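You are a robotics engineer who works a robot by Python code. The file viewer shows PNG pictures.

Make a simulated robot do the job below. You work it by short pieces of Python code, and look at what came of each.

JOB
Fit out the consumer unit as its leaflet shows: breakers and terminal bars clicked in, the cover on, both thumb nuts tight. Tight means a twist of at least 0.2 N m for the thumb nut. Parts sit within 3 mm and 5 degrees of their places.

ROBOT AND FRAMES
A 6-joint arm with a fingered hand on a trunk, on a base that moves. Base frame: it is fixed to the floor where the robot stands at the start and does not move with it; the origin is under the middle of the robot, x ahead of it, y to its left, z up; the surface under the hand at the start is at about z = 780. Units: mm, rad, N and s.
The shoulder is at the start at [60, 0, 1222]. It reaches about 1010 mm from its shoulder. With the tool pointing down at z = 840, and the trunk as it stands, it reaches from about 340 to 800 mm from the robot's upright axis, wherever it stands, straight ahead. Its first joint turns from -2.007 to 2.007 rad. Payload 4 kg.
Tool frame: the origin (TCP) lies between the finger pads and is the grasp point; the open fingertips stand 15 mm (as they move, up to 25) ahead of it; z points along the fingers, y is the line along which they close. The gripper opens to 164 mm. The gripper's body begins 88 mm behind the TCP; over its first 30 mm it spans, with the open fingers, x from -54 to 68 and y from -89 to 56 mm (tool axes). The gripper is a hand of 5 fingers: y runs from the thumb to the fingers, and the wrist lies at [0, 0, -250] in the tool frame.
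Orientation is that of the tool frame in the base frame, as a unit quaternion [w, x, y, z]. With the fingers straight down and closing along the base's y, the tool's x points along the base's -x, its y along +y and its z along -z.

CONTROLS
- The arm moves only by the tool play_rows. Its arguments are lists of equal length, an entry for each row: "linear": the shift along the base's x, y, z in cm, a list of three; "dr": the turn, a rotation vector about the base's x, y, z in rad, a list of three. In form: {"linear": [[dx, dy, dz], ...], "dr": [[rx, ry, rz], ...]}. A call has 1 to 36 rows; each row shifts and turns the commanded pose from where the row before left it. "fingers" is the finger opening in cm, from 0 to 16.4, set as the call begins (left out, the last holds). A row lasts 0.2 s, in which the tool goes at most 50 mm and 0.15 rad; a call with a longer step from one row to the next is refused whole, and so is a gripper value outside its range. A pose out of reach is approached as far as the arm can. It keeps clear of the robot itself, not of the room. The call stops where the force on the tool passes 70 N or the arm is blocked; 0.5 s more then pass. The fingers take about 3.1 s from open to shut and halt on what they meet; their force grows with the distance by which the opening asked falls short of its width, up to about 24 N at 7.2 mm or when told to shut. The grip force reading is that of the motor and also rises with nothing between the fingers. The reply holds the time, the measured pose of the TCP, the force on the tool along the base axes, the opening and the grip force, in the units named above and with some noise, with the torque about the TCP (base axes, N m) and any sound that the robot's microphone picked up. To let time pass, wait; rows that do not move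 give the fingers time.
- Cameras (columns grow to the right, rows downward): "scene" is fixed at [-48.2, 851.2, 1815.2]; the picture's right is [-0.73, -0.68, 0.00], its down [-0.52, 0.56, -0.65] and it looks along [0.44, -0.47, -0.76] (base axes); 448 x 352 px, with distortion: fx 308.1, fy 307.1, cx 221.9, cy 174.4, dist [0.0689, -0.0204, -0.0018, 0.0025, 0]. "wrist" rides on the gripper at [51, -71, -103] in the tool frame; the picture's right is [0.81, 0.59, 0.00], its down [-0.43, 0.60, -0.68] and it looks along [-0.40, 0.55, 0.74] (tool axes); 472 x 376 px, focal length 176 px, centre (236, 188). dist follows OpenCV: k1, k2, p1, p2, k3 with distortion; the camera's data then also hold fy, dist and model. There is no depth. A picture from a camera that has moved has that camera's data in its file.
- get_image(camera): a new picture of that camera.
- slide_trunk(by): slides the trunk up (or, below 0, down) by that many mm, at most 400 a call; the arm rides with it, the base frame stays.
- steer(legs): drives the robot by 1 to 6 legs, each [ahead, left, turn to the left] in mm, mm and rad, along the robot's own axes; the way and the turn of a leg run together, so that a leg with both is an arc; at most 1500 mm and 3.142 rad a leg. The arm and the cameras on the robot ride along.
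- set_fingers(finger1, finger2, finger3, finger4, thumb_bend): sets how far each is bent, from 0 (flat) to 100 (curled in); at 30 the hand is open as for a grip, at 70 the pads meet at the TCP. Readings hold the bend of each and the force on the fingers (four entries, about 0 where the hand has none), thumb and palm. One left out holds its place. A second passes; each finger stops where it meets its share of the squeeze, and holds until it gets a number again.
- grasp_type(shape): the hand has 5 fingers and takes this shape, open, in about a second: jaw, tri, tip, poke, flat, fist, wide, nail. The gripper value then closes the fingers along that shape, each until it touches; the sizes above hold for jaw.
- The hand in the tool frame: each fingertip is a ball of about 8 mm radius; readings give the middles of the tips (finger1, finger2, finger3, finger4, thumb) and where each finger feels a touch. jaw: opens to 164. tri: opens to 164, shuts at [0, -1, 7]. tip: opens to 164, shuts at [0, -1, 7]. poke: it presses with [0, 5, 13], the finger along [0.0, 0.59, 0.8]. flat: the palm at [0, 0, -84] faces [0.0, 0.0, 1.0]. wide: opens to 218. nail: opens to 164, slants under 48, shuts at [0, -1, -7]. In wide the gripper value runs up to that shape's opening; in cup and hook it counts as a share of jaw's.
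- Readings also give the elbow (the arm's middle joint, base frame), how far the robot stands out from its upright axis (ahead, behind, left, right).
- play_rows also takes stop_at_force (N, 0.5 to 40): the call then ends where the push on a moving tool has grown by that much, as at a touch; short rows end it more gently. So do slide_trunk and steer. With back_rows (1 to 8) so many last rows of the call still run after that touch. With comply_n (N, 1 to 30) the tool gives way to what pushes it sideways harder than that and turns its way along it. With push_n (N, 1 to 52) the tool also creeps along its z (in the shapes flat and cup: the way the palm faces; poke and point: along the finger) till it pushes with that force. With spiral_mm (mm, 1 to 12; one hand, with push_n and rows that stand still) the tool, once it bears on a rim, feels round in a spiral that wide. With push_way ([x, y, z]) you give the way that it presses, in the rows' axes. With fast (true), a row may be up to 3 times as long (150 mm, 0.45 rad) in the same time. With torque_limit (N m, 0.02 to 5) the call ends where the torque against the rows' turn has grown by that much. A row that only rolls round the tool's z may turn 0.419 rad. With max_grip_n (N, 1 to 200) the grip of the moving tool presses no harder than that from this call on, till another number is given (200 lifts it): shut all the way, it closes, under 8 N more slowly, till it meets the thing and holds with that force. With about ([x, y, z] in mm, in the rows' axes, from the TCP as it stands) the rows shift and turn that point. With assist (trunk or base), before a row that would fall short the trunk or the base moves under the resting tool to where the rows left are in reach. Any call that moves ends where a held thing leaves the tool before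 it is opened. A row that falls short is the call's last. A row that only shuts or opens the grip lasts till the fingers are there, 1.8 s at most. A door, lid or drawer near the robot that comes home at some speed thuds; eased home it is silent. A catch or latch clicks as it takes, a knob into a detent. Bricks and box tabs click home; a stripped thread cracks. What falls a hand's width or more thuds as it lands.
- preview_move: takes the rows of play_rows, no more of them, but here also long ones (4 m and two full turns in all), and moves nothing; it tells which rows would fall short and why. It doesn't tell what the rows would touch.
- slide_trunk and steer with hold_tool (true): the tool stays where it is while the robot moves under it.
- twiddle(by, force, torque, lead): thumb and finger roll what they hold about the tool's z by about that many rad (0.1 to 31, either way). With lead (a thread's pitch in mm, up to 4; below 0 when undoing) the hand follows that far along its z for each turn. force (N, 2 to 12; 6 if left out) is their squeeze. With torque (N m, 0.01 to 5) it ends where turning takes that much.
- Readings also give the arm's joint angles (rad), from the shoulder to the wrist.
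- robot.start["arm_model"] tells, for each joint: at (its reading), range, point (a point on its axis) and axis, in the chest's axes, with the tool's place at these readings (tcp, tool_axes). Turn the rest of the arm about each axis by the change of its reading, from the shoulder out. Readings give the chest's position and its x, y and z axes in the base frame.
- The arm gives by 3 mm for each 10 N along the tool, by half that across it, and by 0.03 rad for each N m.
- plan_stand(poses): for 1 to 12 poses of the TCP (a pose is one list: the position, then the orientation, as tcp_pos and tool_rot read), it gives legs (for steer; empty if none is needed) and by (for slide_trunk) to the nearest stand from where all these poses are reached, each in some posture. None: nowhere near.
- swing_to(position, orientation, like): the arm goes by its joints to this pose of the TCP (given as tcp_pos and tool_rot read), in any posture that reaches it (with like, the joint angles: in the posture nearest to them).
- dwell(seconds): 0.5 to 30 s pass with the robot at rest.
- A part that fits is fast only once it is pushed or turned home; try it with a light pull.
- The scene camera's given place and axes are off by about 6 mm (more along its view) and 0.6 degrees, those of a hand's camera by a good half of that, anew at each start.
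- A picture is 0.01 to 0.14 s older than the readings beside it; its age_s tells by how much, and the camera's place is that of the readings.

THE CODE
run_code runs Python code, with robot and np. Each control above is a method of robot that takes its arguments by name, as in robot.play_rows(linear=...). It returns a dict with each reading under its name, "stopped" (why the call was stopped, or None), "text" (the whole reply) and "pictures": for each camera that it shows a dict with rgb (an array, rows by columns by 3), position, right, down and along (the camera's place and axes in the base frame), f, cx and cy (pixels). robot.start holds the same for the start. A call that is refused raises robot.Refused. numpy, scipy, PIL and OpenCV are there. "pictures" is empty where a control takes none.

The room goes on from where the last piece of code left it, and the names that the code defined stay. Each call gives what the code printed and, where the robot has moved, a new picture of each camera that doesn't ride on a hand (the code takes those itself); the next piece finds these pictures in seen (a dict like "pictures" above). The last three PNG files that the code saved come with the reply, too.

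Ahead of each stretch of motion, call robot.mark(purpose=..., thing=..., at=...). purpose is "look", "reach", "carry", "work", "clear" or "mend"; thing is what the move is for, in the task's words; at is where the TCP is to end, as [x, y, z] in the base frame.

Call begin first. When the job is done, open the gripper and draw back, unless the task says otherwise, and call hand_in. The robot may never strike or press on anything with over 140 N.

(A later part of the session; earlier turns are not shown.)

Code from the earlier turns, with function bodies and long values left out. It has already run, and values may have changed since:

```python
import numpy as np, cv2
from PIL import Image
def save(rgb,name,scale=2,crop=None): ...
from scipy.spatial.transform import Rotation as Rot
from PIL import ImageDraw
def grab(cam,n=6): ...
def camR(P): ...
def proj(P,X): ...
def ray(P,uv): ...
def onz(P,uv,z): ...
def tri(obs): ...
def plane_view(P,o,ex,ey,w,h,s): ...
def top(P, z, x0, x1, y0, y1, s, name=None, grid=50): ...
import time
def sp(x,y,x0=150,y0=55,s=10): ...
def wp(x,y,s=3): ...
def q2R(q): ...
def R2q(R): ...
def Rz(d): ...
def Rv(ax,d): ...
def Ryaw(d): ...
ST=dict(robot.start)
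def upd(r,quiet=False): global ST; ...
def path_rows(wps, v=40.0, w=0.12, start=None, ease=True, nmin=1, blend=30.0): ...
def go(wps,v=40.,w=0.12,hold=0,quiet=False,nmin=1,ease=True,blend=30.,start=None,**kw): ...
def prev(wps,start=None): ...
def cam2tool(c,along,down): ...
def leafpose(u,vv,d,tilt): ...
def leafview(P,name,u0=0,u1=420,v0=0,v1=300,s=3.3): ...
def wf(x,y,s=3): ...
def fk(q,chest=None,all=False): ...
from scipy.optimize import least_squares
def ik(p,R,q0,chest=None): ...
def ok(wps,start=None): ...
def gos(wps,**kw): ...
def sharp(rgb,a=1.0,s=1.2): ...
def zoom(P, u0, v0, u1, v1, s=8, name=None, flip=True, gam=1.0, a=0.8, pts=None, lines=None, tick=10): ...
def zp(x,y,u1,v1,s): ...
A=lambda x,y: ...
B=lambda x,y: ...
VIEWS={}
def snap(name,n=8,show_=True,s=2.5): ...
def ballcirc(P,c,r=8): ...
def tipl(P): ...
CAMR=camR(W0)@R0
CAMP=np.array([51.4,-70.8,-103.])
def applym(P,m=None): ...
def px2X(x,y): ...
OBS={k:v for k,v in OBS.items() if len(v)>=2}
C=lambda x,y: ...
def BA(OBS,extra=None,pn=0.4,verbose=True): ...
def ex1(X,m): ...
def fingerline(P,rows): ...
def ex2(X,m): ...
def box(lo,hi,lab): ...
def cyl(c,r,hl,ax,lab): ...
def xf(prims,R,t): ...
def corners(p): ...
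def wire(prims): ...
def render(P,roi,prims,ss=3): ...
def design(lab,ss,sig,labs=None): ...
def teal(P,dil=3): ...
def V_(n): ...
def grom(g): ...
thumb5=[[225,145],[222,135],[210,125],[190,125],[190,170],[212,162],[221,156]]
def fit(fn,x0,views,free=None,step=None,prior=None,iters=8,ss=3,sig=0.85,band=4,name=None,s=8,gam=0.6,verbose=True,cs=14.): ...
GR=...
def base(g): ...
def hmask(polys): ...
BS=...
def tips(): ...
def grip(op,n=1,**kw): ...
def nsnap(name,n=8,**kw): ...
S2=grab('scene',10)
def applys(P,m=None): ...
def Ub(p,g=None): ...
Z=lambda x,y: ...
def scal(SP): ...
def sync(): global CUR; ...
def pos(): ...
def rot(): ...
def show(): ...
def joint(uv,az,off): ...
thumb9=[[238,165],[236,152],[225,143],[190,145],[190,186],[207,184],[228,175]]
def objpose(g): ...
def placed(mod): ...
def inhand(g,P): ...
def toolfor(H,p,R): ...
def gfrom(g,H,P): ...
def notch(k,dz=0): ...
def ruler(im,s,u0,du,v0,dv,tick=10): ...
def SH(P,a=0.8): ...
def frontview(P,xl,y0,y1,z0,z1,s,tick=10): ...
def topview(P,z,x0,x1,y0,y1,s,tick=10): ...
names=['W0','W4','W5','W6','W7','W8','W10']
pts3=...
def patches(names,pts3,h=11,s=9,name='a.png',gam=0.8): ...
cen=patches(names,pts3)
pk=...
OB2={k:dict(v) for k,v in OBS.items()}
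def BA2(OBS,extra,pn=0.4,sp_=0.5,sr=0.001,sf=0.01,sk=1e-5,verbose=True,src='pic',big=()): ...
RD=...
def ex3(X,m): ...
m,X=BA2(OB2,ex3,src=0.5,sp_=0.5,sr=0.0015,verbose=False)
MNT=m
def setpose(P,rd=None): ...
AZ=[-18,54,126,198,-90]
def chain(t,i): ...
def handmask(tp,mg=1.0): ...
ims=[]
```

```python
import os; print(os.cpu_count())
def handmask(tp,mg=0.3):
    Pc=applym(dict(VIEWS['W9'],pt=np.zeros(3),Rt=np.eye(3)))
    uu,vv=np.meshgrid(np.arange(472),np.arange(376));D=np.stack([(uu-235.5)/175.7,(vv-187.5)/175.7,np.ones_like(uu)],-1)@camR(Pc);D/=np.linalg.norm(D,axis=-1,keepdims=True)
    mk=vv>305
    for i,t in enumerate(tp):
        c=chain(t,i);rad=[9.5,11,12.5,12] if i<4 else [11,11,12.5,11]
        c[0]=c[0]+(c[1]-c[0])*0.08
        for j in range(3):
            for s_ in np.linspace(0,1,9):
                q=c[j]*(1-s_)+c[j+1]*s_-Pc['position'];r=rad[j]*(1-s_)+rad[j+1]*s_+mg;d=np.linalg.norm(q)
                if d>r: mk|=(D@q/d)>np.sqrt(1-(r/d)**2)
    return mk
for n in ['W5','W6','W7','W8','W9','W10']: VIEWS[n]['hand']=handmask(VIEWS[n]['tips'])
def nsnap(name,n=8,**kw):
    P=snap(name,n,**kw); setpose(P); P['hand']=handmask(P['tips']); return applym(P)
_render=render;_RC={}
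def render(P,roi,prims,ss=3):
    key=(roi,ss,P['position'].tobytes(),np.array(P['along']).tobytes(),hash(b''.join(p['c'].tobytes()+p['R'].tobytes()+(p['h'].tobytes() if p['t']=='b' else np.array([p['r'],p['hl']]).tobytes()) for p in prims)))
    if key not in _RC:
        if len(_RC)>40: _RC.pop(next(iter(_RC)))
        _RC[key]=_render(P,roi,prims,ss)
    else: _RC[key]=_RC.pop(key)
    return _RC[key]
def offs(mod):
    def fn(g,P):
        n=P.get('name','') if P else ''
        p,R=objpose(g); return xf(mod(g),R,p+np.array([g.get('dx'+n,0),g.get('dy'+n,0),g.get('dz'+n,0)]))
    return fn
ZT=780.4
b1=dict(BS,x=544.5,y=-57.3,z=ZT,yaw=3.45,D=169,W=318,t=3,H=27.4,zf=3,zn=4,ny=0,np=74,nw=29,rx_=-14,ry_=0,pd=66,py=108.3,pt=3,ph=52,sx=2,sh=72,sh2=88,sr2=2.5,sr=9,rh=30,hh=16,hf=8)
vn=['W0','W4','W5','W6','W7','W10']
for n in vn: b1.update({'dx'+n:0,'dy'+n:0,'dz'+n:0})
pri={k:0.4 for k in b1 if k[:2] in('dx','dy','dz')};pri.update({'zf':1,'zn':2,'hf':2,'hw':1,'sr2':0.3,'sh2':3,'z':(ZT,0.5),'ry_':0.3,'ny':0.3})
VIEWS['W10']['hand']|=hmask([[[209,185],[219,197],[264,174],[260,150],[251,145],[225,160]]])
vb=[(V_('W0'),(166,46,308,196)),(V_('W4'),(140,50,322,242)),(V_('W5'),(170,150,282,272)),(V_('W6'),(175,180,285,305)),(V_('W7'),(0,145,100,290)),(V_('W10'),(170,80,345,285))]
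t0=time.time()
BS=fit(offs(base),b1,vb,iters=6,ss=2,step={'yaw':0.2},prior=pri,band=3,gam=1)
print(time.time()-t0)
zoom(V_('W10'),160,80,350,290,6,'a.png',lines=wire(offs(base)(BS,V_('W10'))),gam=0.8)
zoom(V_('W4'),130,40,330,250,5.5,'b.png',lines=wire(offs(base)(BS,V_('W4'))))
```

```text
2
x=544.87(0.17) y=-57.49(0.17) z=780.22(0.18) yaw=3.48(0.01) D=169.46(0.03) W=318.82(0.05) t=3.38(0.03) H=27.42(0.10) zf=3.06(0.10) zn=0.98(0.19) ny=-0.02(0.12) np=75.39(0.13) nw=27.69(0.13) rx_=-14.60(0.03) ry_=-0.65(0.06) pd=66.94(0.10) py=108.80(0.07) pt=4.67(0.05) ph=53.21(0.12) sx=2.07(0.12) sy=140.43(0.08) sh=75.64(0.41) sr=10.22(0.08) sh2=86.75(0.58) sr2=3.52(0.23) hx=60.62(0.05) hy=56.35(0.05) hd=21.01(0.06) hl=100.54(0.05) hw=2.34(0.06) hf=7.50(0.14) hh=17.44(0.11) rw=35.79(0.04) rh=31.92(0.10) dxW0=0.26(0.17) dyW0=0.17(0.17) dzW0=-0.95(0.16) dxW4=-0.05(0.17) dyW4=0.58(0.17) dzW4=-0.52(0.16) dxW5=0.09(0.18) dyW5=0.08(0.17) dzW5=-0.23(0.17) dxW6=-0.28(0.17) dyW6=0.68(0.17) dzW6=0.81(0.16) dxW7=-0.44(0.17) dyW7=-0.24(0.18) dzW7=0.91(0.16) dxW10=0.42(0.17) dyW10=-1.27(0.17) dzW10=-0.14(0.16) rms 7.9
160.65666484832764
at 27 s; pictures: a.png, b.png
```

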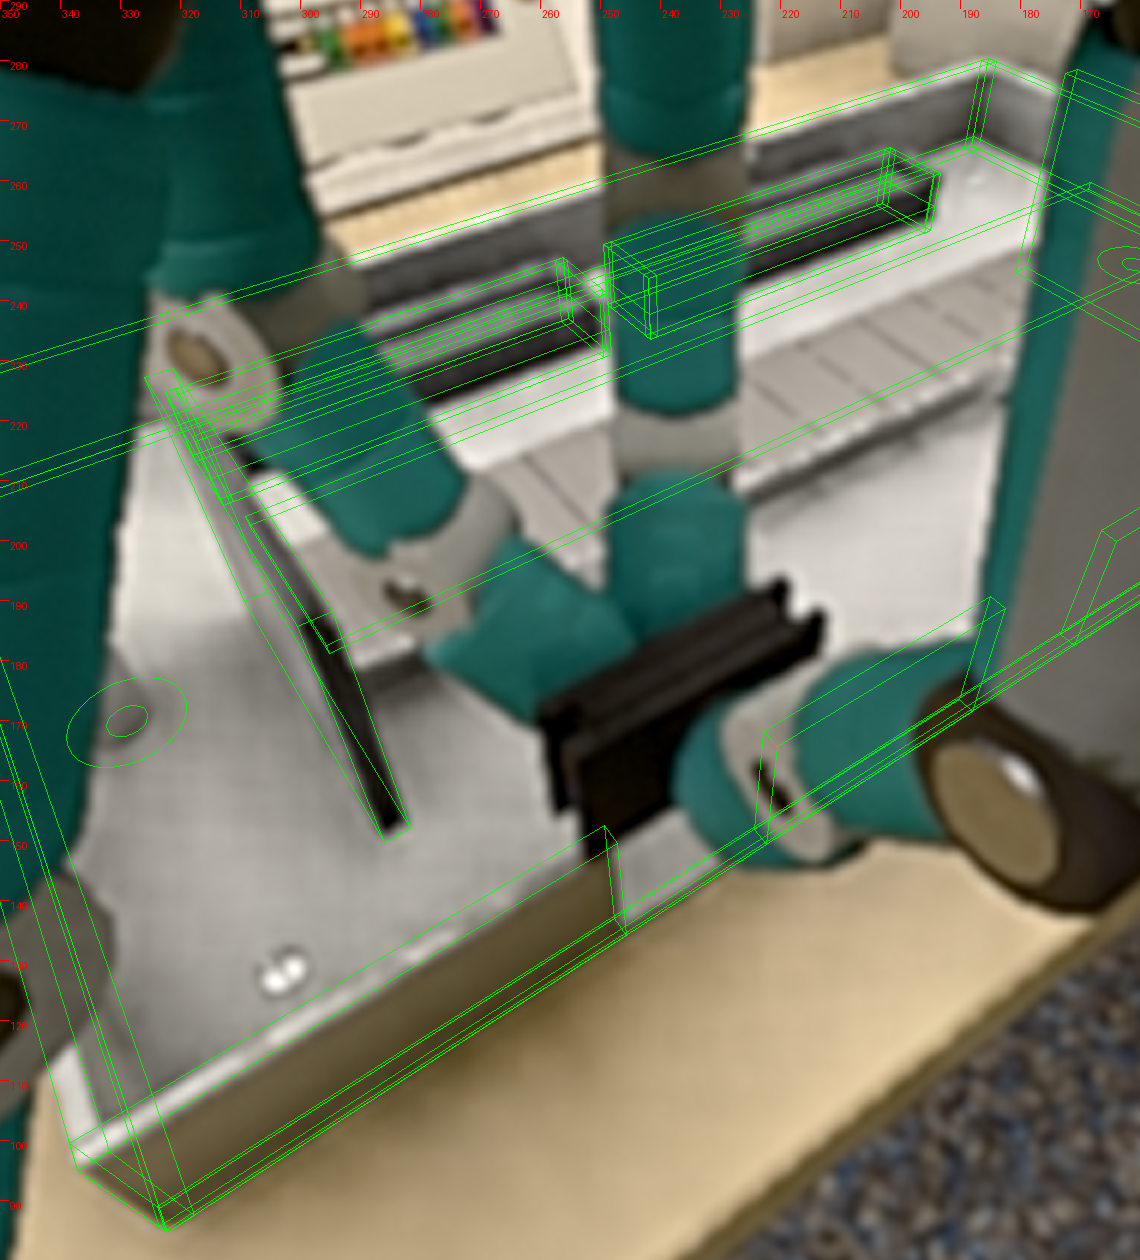

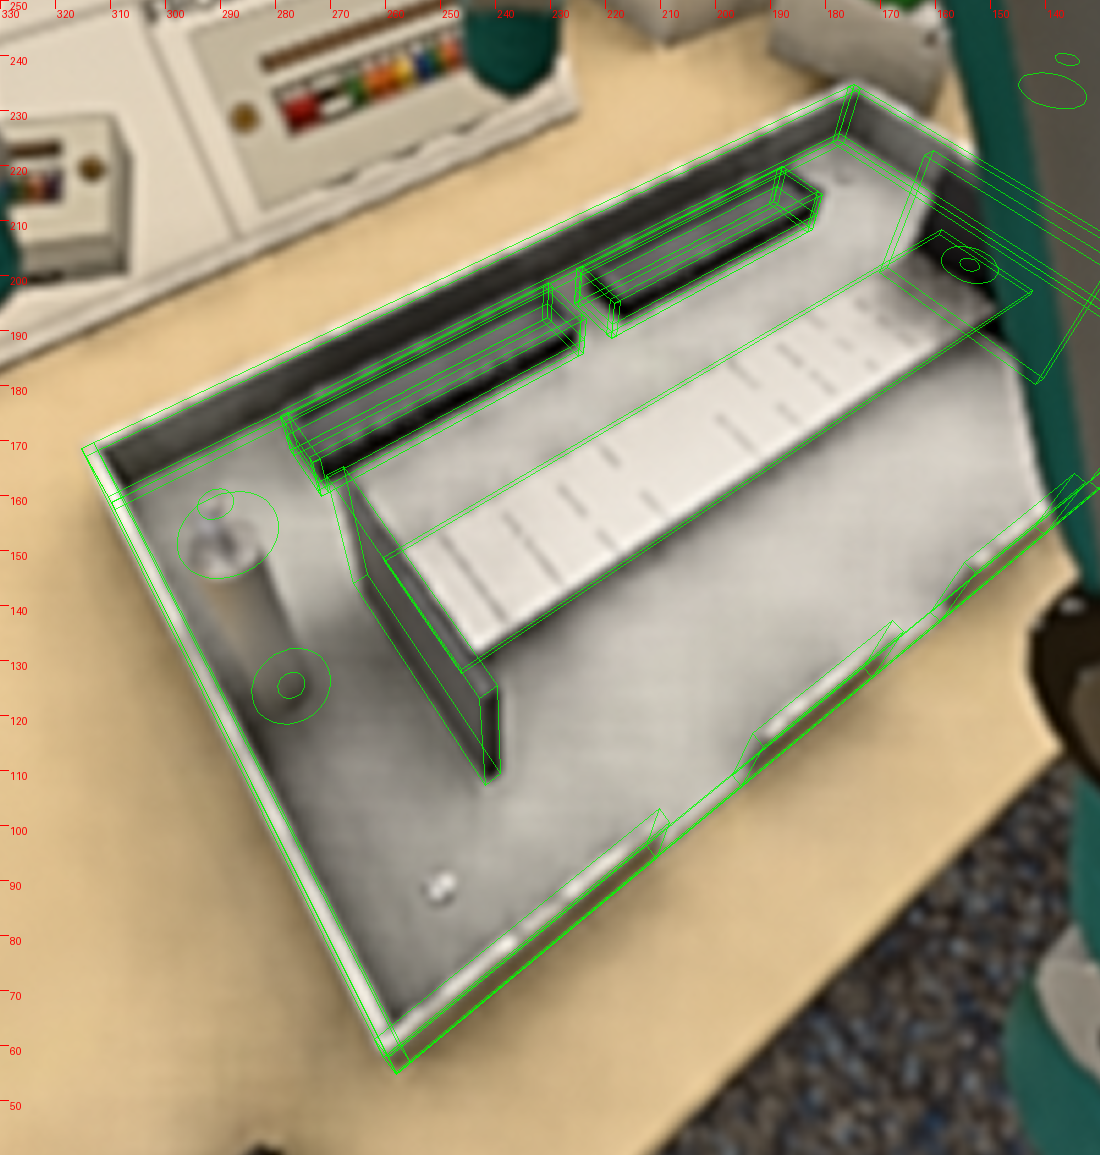

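```python
RB=Rz(BS['yaw'])
def nohand(n):
    P=V_(n);P=dict(P);P.pop('hand',None);return P
g=dict(GR,z=ZT,x=446,y=139.8,H=24,zb=12,L=37.5,yaw=5)
for n in['W4','W5']: g.update({'dx'+n:0,'dy'+n:0})
GR=fit(offs(grom),g,[(nohand('W4'),),(nohand('W5'),None,[thumb5])],free=['x','y','yaw','L','T','H','G','Wc','zb','rb','B','dxW5','dyW5'],prior={'dxW5':0.5,'dyW5':0.5,'zb':1,'rb':1},cs=30)
g=dict(GR,x=481,y=229,yaw=21)
g8=fit(placed(grom),g,[(nohand('W8'),None,[[[230,150],[222,168],[200,176],[190,170],[190,130],[225,135]],[[250,195],[250,240],[290,240],[290,195]]])],free=['x','y','yaw','L','T','H','G','Wc'],cs=30,name='a.png')
GR.update({k:g8[k] for k in['L','T','H','G','Wc']})
Gh=fit(placed(grom),g8,[(nohand('W9'),None,[thumb9])],free=['x','y','yaw'],cs=30)
HG=inhand(Gh,V_('W9'));print(HG[0])
W10=nohand('W10')
Gn=fit(placed(grom),gfrom(GR,HG,W10),[(W10,None,[thumb9,[[246,120],[246,149],[253,150],[275,150],[275,120]]])],free=['x','y','yaw'],cs=30,name='b.png')
HG=inhand(Gn,W10);print(HG[0])
d=np.array([BS['dxW10'],BS['dyW10'],BS['dzW10']])
print('grommet in base frame',RB.T@(objpose(Gn)[0]-Ub([0,0,0])-d),Gn['yaw']-BS['yaw'],Gn['rx'],Gn['ry'])
```

```text
x=445.52(0.03) y=139.90(0.06) yaw=4.77(0.10) L=37.27(0.13) T=9.19(0.07) H=22.56(0.19) G=4.67(0.11) Wc=28.98(0.20) zb=11.60(0.20) rb=8.13(0.10) B=14.47(0.09) dxW5=0.13(0.06) dyW5=-0.75(0.12) rms 6.4
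x=479.80(0.13) y=229.76(0.06) yaw=21.36(0.26) L=37.16(0.17) T=8.83(0.19) H=22.83(0.25) G=5.18(0.24) Wc=29.22(1.00) rms 5.5
x=481.39(0.08) y=229.91(0.07) yaw=20.71(0.26) rms 4.8
[-0.5302315  -2.02301985 23.19497643]
x=457.81(0.05) y=12.68(0.04) yaw=3.65(0.15) rms 4.9
[-0.56260802 -2.1340097  23.19472913]
grommet in base frame [-82.97391261  76.61890553  32.79676667] 0.16698523444417912 0.061232135929341104 0.15474383298292477
at 27 s; pictures: a.png, b.png
```

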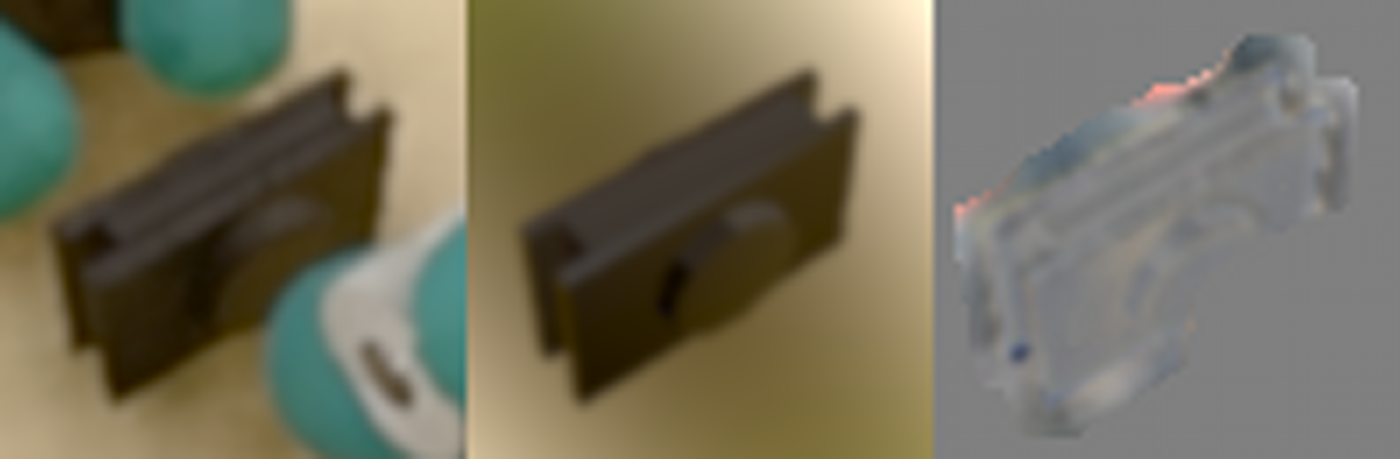

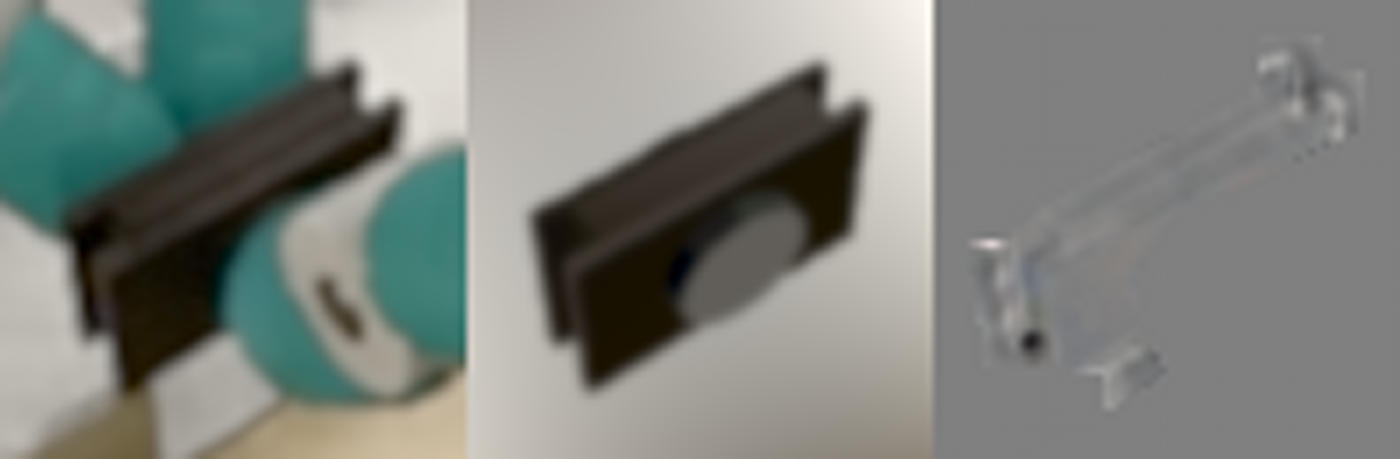

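```python
def rows(steps,drs=None,quiet=False,**kw):
    lin=[(np.array(s_,float)/10).tolist() for s_ in steps];dr=[[0,0,0]]*len(lin) if drs is None else [list(map(float,x)) for x in drs]
    return upd(robot.play_rows(linear=lin,dr=dr,**kw),quiet)
robot.mark(purpose='work',thing='grommet',at=(pos()+[0,-1.8,-30]).tolist())
p0=pos()
c=RB@np.array([-0.1,-1.8,0])
rows([c+[0,0,-1],[0,0,-1]]+[[0,0,-2]]*4+[[0,0,-4]]*4+[[0,0,-2]]*3,stop_at_force=6)
print(pos()-p0)
W11=nsnap('W11',show_=False)
zoom(W11,170,100,330,240,8,'a.png',gam=0.7)
```

```text
t 29.1 pos [460.7  12.6 827.8] rd [459.9, 12.6, 828.2] yaw -85.6 z [ 0.006 -0.002 -1.   ] F [-0.9, -1.4, 2.7] M [-0.01, 0.05, 0.02] open 16.4 grip 13.9 STOP stopped in row 8: the force on the tool changed by as much as was asked; the commanded pose now lies on the row's line, as far along as the tool got
   > touch: [-, [7.2, 5.6, 5.2], [-6.6, 5.0, 5.7], -, [0.2, -10.4, 6.0]]
   > stopped in row 8: the force on the tool changed by as much as was asked; the commanded pose now lies on the row's line, as far along as the tool got
[ 0.84198392 -0.90012498 -8.30468407]
at 29 s; pictures: scene, a.png
```

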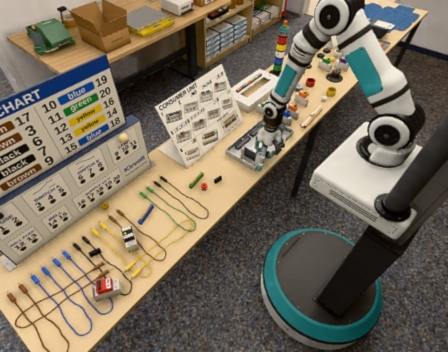

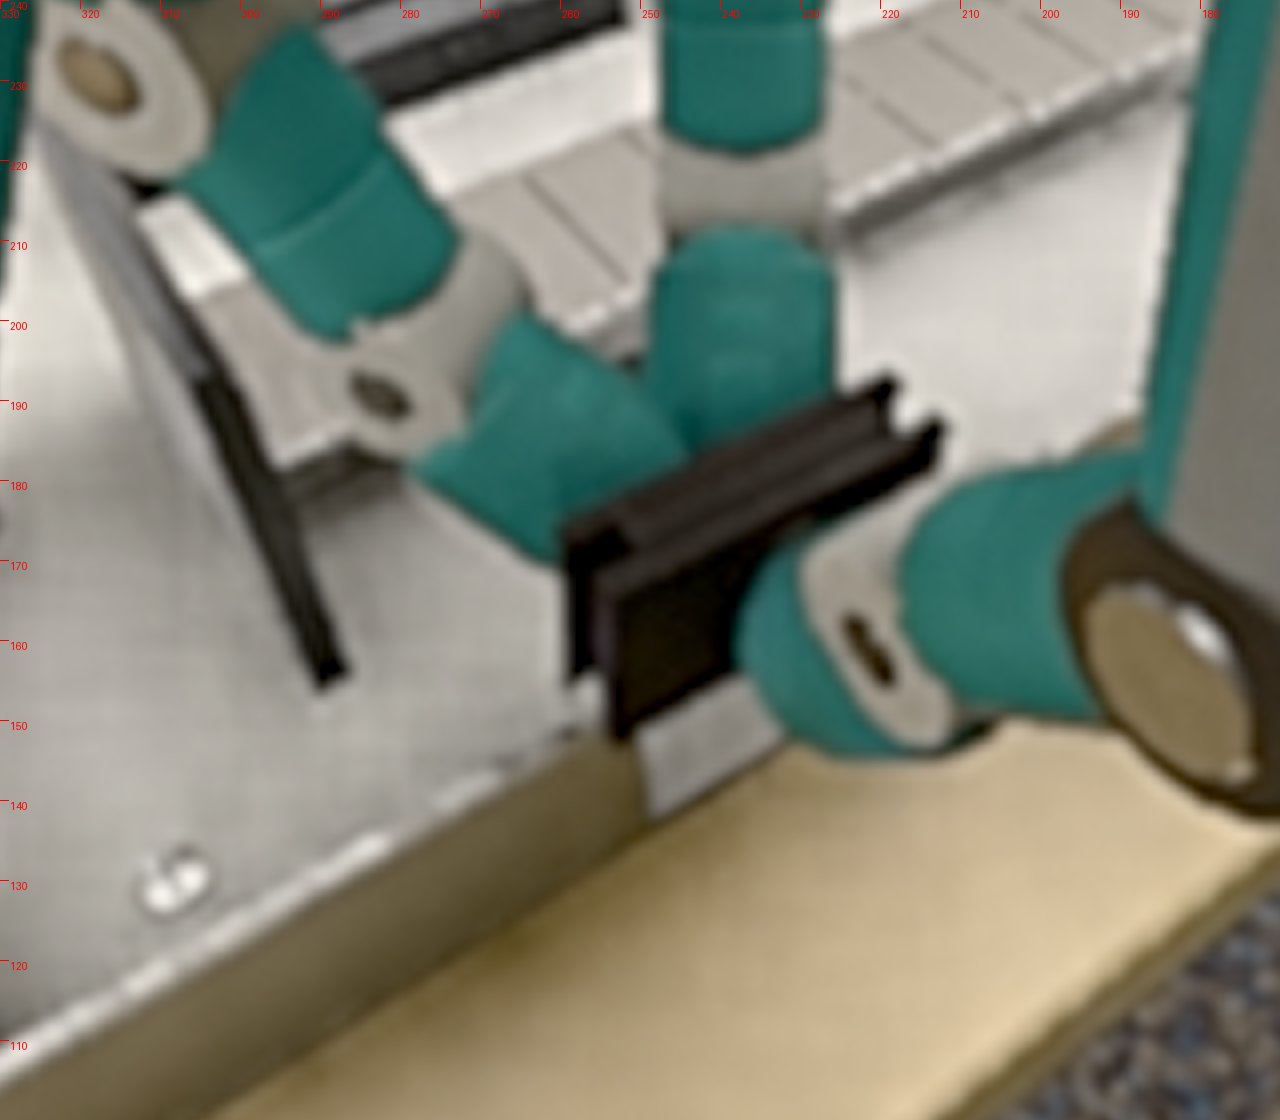

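```python
def fitbase(P,extra_mask=None,mod=base,roi=None,name=None,free=('dx','dy','dz','yaw'),polys=(),iters=5):
    P=dict(P)
    if extra_mask is not None: P['hand']=P['hand']|extra_mask
    P['name']='';g=dict(BS,dx=0,dy=0,dz=0)
    if roi is None: roi=(150,60,380,300)
    g=fit(offs(mod),g,[(P,roi,polys)],free=list(free),iters=iters,ss=2,step={'yaw':0.2},prior={'dx':1.5,'dy':1.5,'dz':0.5,'yaw':0.2},band=3,gam=1,name=name)
    return dict(g,x=g['x']+g['dx'],y=g['y']+g['dy'],z=g['z']+g['dz'])
def objmask(P,prims,dil=2):
    mk=np.zeros((376,472),np.uint8)
    for p_ in prims: cv2.fillConvexPoly(mk,cv2.convexHull(np.round(proj(P,corners(p_))).astype(np.int32)),1)
    return cv2.dilate(mk,np.ones((2*dil+1,)*2,np.uint8))>0
def relb(g,b):
    p_,R_=objpose(g);pb,Rb=objpose(b);e=Rot.from_matrix(Rb.T@R_).as_euler('xyz',degrees=True);r=Rb.T@(p_-pb)
    print('in base frame',r.round(2),'rx ry yaw',e.round(2));return r,e
W11n=nohand('W11')
Gn=fit(placed(grom),gfrom(GR,HG,W11),[(W11n,None,[thumb9,[[246,120],[246,146],[255,147],[255,154],[275,154],[275,120]]])],free=['x','y','z','yaw','rx','ry'],prior={'z':1,'ry':1.5},cs=30,name='b.png')
b=fitbase(W11,objmask(W11,placed(grom)(Gn,None)));relb(Gn,b);print(inhand(Gn,W11)[0])
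zoom(W11,205,125,285,200,15,'a.png',gam=0.7,lines=wire(placed(base)(b,None)[:9]+placed(grom)(Gn,None)[:3]))
```

```text
x=457.75(0.13) y=13.43(0.10) z=806.46(0.17) yaw=4.41(0.25) rx=3.92(0.39) ry=-0.97(0.47) rms 4.3
dx=0.01(0.04) dy=0.29(0.03) dz=0.09(0.04) yaw=3.54(0.01) rms 7.7
in base frame [-82.6   75.88  26.16] rx ry yaw [ 3.92 -0.97  0.87]
[ 1.1491293  -2.95960509 21.29207154]
at 29 s; pictures: b.png, a.png
```

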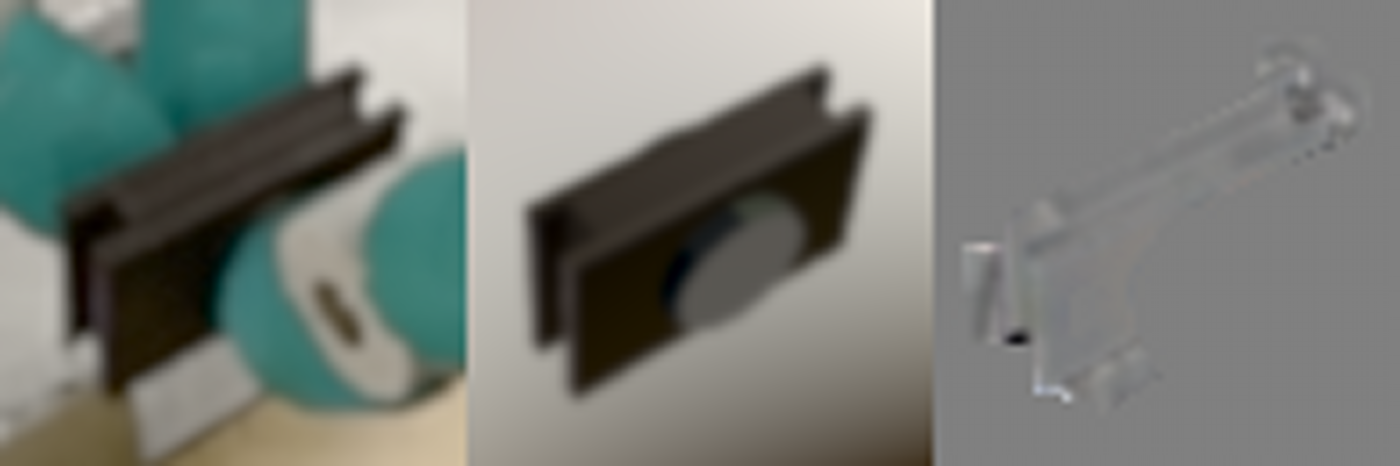

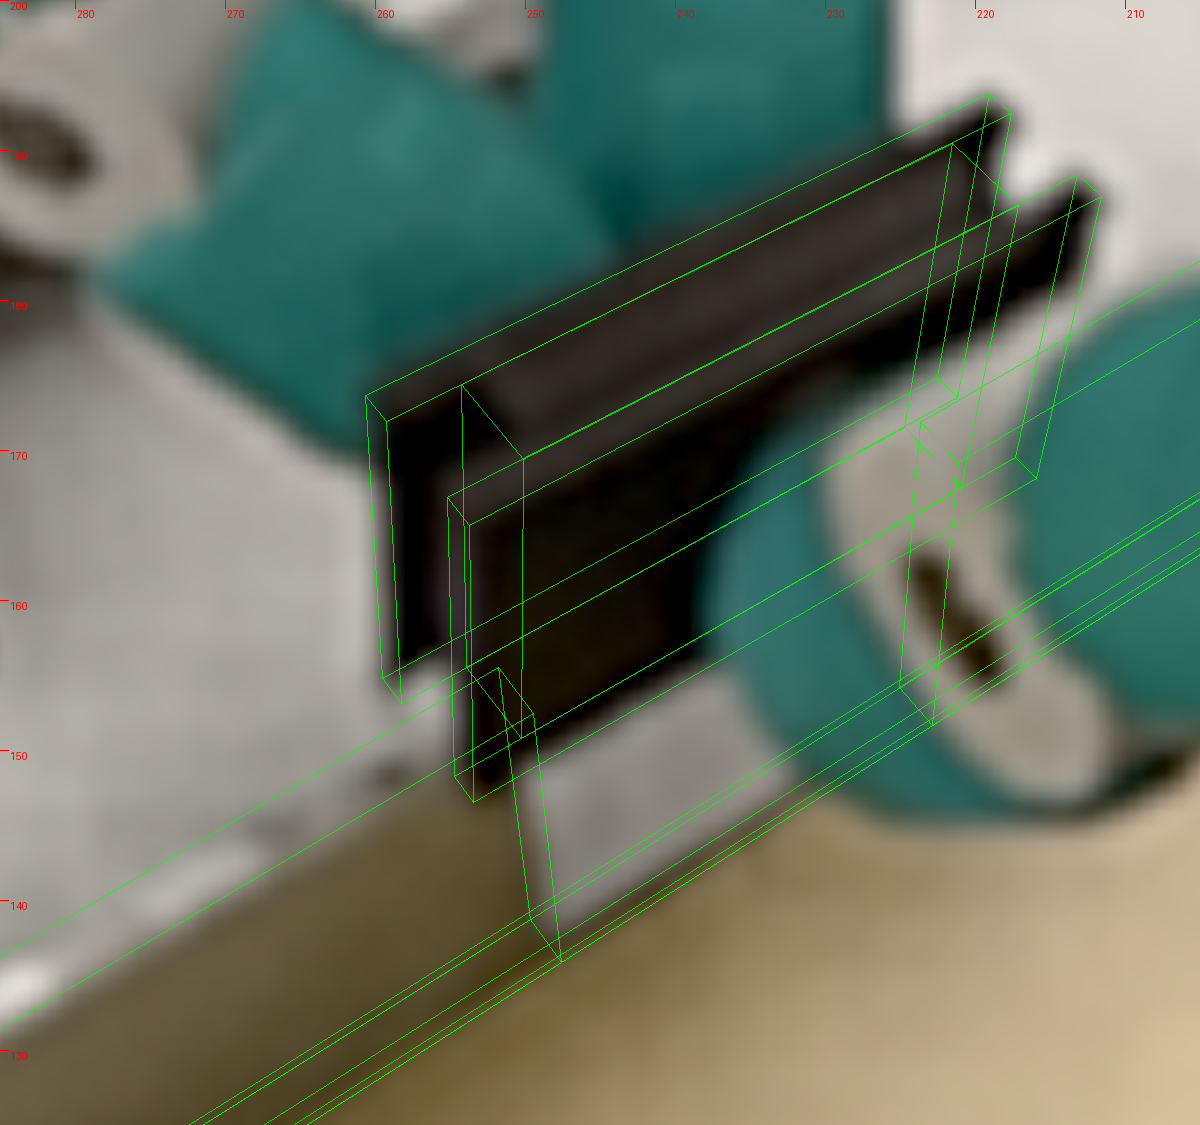

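```python
rows([[0,0,1.0],RB@np.array([-0.4,-1.5,0.5])])
def meas_grom(name,H):
    P=nsnap(name,show_=False);Pn=nohand(name)
    pl=np.round(proj(P,np.array([Ub([-81,60,27.5]),Ub([-81,130,27.5]),Ub([-86,130,0]),Ub([-86,60,0])])))
    g=fit(placed(grom),gfrom(GR,H,P),[(Pn,None,[thumb9])],free=['x','y','z','yaw','rx','ry'],prior={'z':0.7,'ry':1.0},cs=20,name='b.png')
    b=fitbase(P,objmask(P,placed(grom)(g,None)));r=relb(g,b);H=inhand(g,P);print('in hand',H[0].round(2))
    zoom(P,200,120,290,205,13,'a.png',gam=0.7,lines=wire(placed(base)(b,None)[:9]+placed(grom)(g,None)[:3]))
    return g,b,H,r
Gn,b,HG,r=meas_grom('W12',inhand(Gn,W11))
```

```text
t 29.7 pos [458.8  11.8 828. ] rd [458.7, 11.8, 828.4] yaw -85.6 z [ 0.005 -0.001 -1.   ] F [0.2, 0.0, 0.3] M [0.01, 0.02, -0.01] open 16.3 grip 13.5  
   > touch: [-, [6.2, 5.0, 6.4], [-7.0, 5.7, 5.5], -, [0.4, -11.0, 5.9]]
x=455.83(0.14) y=12.24(0.11) z=806.58(0.16) yaw=4.16(0.24) rx=2.36(0.39) ry=-0.45(0.46) rms 6.0
dx=-0.06(0.05) dy=-0.29(0.03) dz=-0.19(0.04) yaw=3.72(0.02) rms 7.7
in base frame [-84.25  75.64  26.55] rx ry yaw [ 2.36 -0.45  0.44]
in hand [ 0.69 -3.03 21.45]
at 30 s; pictures: scene, b.png, a.png
```

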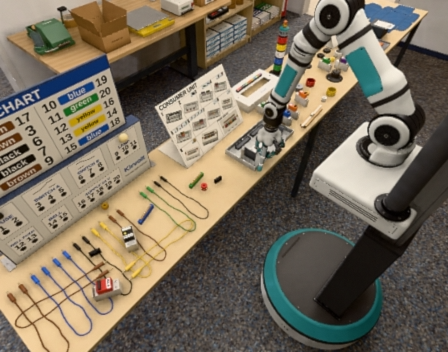

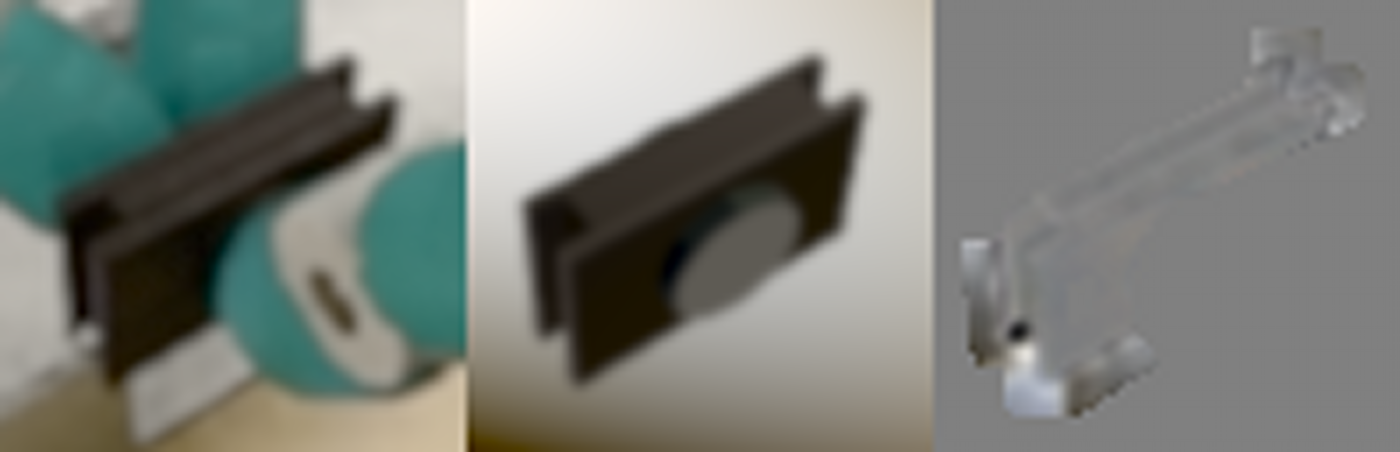

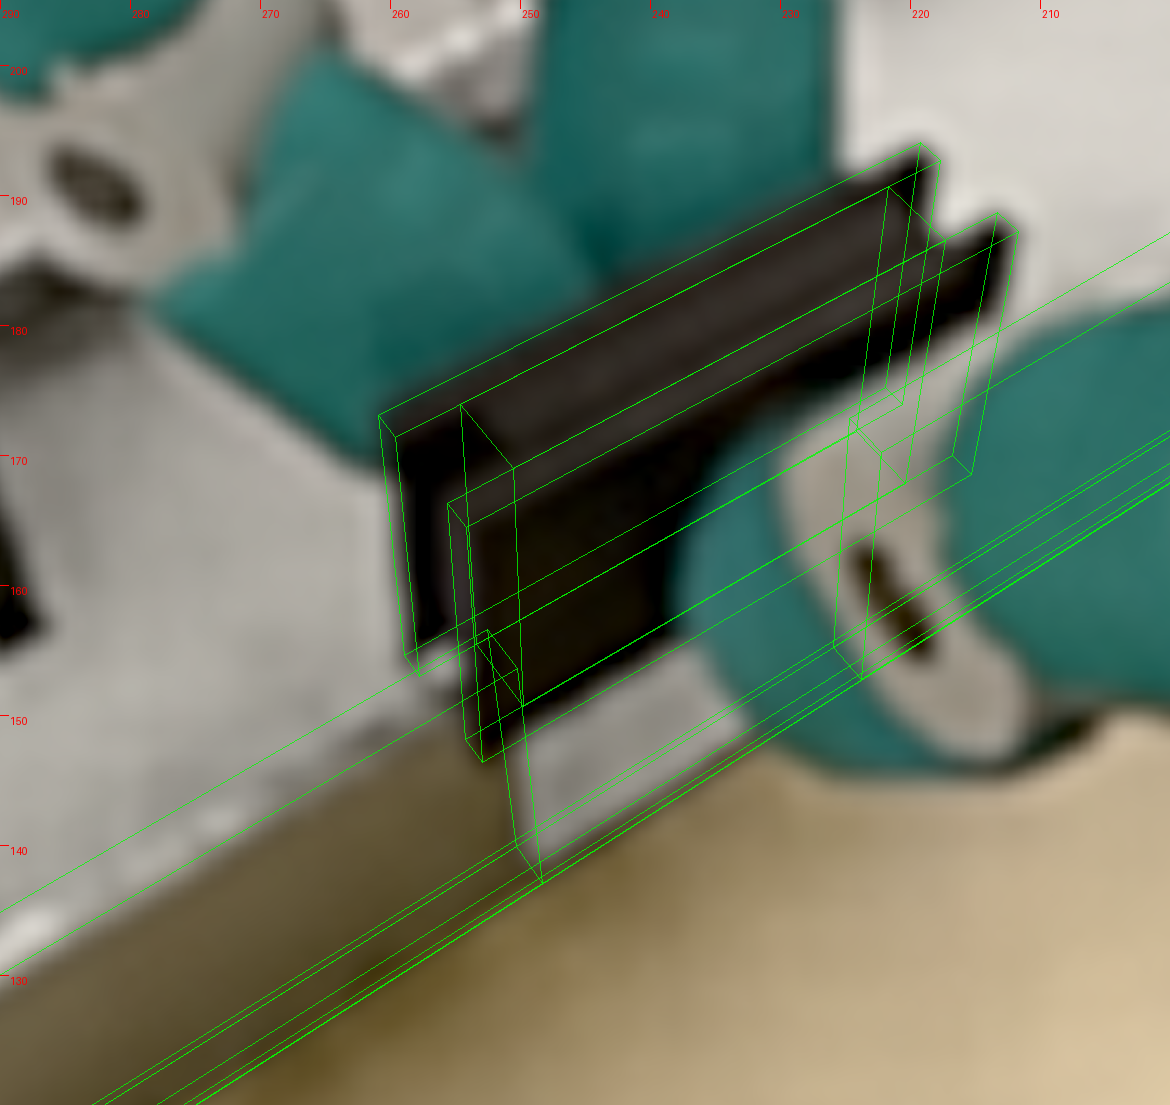

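```python
for n in['W10','W11','W12']:
    s_=VIEWS[n]['st'];print(n,s_['joint angles'],s_['chest position'],fk(np.array(s_['joint angles']))[0].round(1),VIEWS[n]['pt'].round(1))
p0=pos()
rows([RB@np.array([0.9,-1.2,0]),[0,0,0]],max_grip_n=22)
print(pos()-p0,ST['joint angles'])
rows([[0,0,0]]*3,push_n=8,spiral_mm=3)
print(pos()-p0);tips()
W13=nsnap('W13',show_=False)
zoom(W13,170,100,330,240,8,'a.png',gam=0.7)
```

```text
W10 [-0.037, 0.693, 0.0, 2.189, -0.007, 0.253, -0.033] [3.6, 0.5, 1222.0] [460.5  14.3 837.8] [459.8  13.5 836.1]
W11 [-0.03, 0.719, 0.0, 2.176, -0.003, 0.239, -0.042] [3.4, 0.4, 1221.9] [462.2  11.9 829.3] [460.7  12.6 827.8]
W12 [-0.03, 0.716, 0.0, 2.182, -0.007, 0.239, -0.04] [3.6, 0.5, 1221.9] [459.6  11.5 829.7] [458.8  11.8 828. ]
t 30.3 pos [461.1  10.8 828.6] rd [461.1, 11.0, 828.3] yaw -85.7 z [ 0.004 -0.003 -1.   ] F [0.0, -0.1, 0.1] M [-0.02, 0.0, 0.0] open 16.9 grip 22.1  
   > touch: [-, [6.3, 4.9, 5.7], [-7.3, 6.0, 5.8], -, [0.4, -11.5, 5.3]]
[ 2.29840102 -0.99555911  0.60017648] [-0.026, 0.717, 0.0, 2.176, -0.007, 0.241, -0.044]
t 50.0 pos [460.9  12.3 804.8] rd [460.6, 12.2, 804.9] yaw -85.8 z [ 0.006  0.    -1.   ] F [-4.3, -1.2, 3.6] M [0.1, -0.01, -0.13] open 16.5 grip 22.0  
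   > mean force: [-0.51, 0.53, 4.78]
   > touch: [-, [7.8, 5.1, 6.0], [-8.7, 5.4, 6.7], -, [-0.3, -10.8, 4.9]]
   > the tool went since the first touch: [0.0, 1.0, -0.1]
[  2.08193375   0.46518073 -23.27518791]
tips [[98.6, -31.9, 1.0], [8.0, 9.5, 6.1], [-8.3, 10.3, 5.9], [-89.2, -29.2, 4.7], [-0.4, -15.0, 5.3]] bend [18.0, 68.0, 68.0, 27.0, 65.0] ff [0.1, 14.5, 11.3, 0.1, 26.9, 0.0]
at 50 s; pictures: scene, a.png
```

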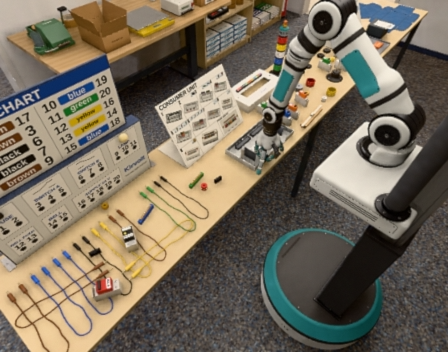

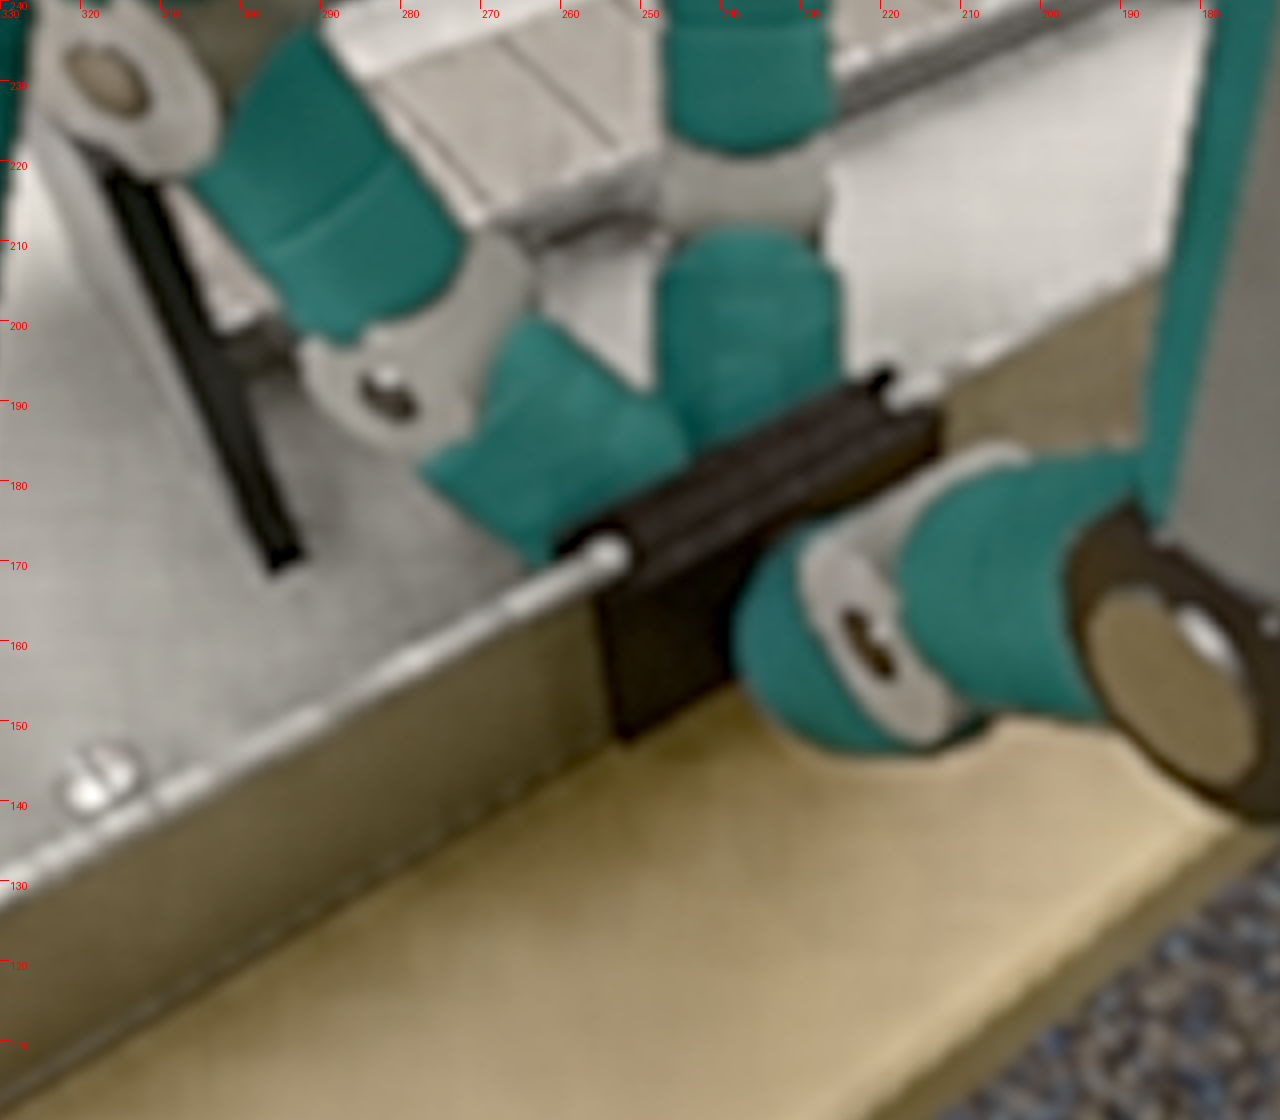

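```python
def basegrom(g):
    return grom(g)
P=V_('W13')
b=fitbase(P,objmask(P,placed(grom)(gfrom(GR,HG,P),None)))
Pn=nohand('W13')
fn=lambda g,P: placed(grom)(g,P)+[dict(p_,lab=p_['lab']+50) for p_ in placed(base)(b,None)[:9]]
g=fit(fn,gfrom(GR,HG,P),[(Pn,None,[thumb9])],free=['x','y','z','yaw','rx'],prior={'z':0.7,'rx':1.0},cs=20,name='b.png');relb(g,b)
robot.mark(purpose='clear',thing='grommet',at=(pos()+[0,0,50]).tolist())
grip(3.2,max_grip_n=14)
SM=scal([(Ub([84.7,159.4,27.4]),Z(440,210)),(Ub([-84.7,159.4,27.4]),Z(762,410)),(Ub([-84.7,159.4,0]),Z(760,446)),(np.array([445.5,139.6,792]),Z(704,498)),(np.array([479.8,229.5,792]),Z(485,578)),(Ub([-84.7,-159.4,27.4]),(150+862/6-.5,20+668/6-.5)),(Ub([84.7,-159.4,27.4]),(150+690/6-.5,20+576/6-.5)),(X['nutp'],(150+655/10-.5,55+790/10-.5)),(X['nutL'],sp(735,718)),(X['nutR'],sp(868,610))])
G2=fit(placed(grom),dict(GR,x=529,y=249.5,yaw=-3.5),[(nohand('W5'),),(nohand('W7'),),(applys(S2),)],free=['x','y','yaw'],band=3)
Rg=Ryaw(-90+G2['yaw']);pg=np.array([G2['x'],G2['y'],ZT+21])+Rg[:,1]*2
robot.mark(purpose='reach',thing='grommet',at=pg.tolist())
p0=pos()
gos([(p0+[0,0,55],None),([470,150,860],None),(pg+[0,0,38],Rg)],v=35,blend=35)
W14=nsnap('W14')
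```

```text
dx=-0.19(0.05) dy=0.09(0.03) dz=0.27(0.03) yaw=3.58(0.02) rms 7.8
x=457.50(0.21) y=12.86(0.23) z=784.61(0.22) yaw=3.59(0.57) rx=1.55(0.70) rms 4.5
in base frame [-82.62  75.56   4.12] rx ry yaw [ 1.55 -0.54  0.01]
t 52.1 pos [459.8   8.6 805.6] rd [459.9, 8.3, 806.2] yaw -86.7 z [ 0.006  0.01  -1.   ] F [-3.0, -11.2, 2.1] M [0.39, -0.16, -0.36] open 33.5 grip 0.0  
   > mean force: [-1.49, -4.52, 1.1]
   > touch: [-, [36.7, 42.7, -27.5], -, -, -]
[-2.3  2.9  1.9] [-0.41  0.64  0.35] [[-0.2, 0.0], [0.4, -0.3], [-0.0, 0.5], [-0.1, 0.1], [-0.0, 0.1], [0.2, -1.1], [0.2, -0.2], [0.2, -0.8], [-0.7, 0.9], [-0.1, 0.3]]
x=528.00(0.05) y=250.82(0.05) yaw=-5.46(0.21) rms 6.7
t 55.2 pos [531.7 254.4 837.9] rd [531.7, 254.7, 837.8] yaw -94.6 z [-0.005 -0.011 -1.   ] F [0.0, -0.5, 0.2] M [0.01, -0.03, 0.0] open 31.7 grip 0.0
at 55 s; pictures: scene, b.png, w.png
```

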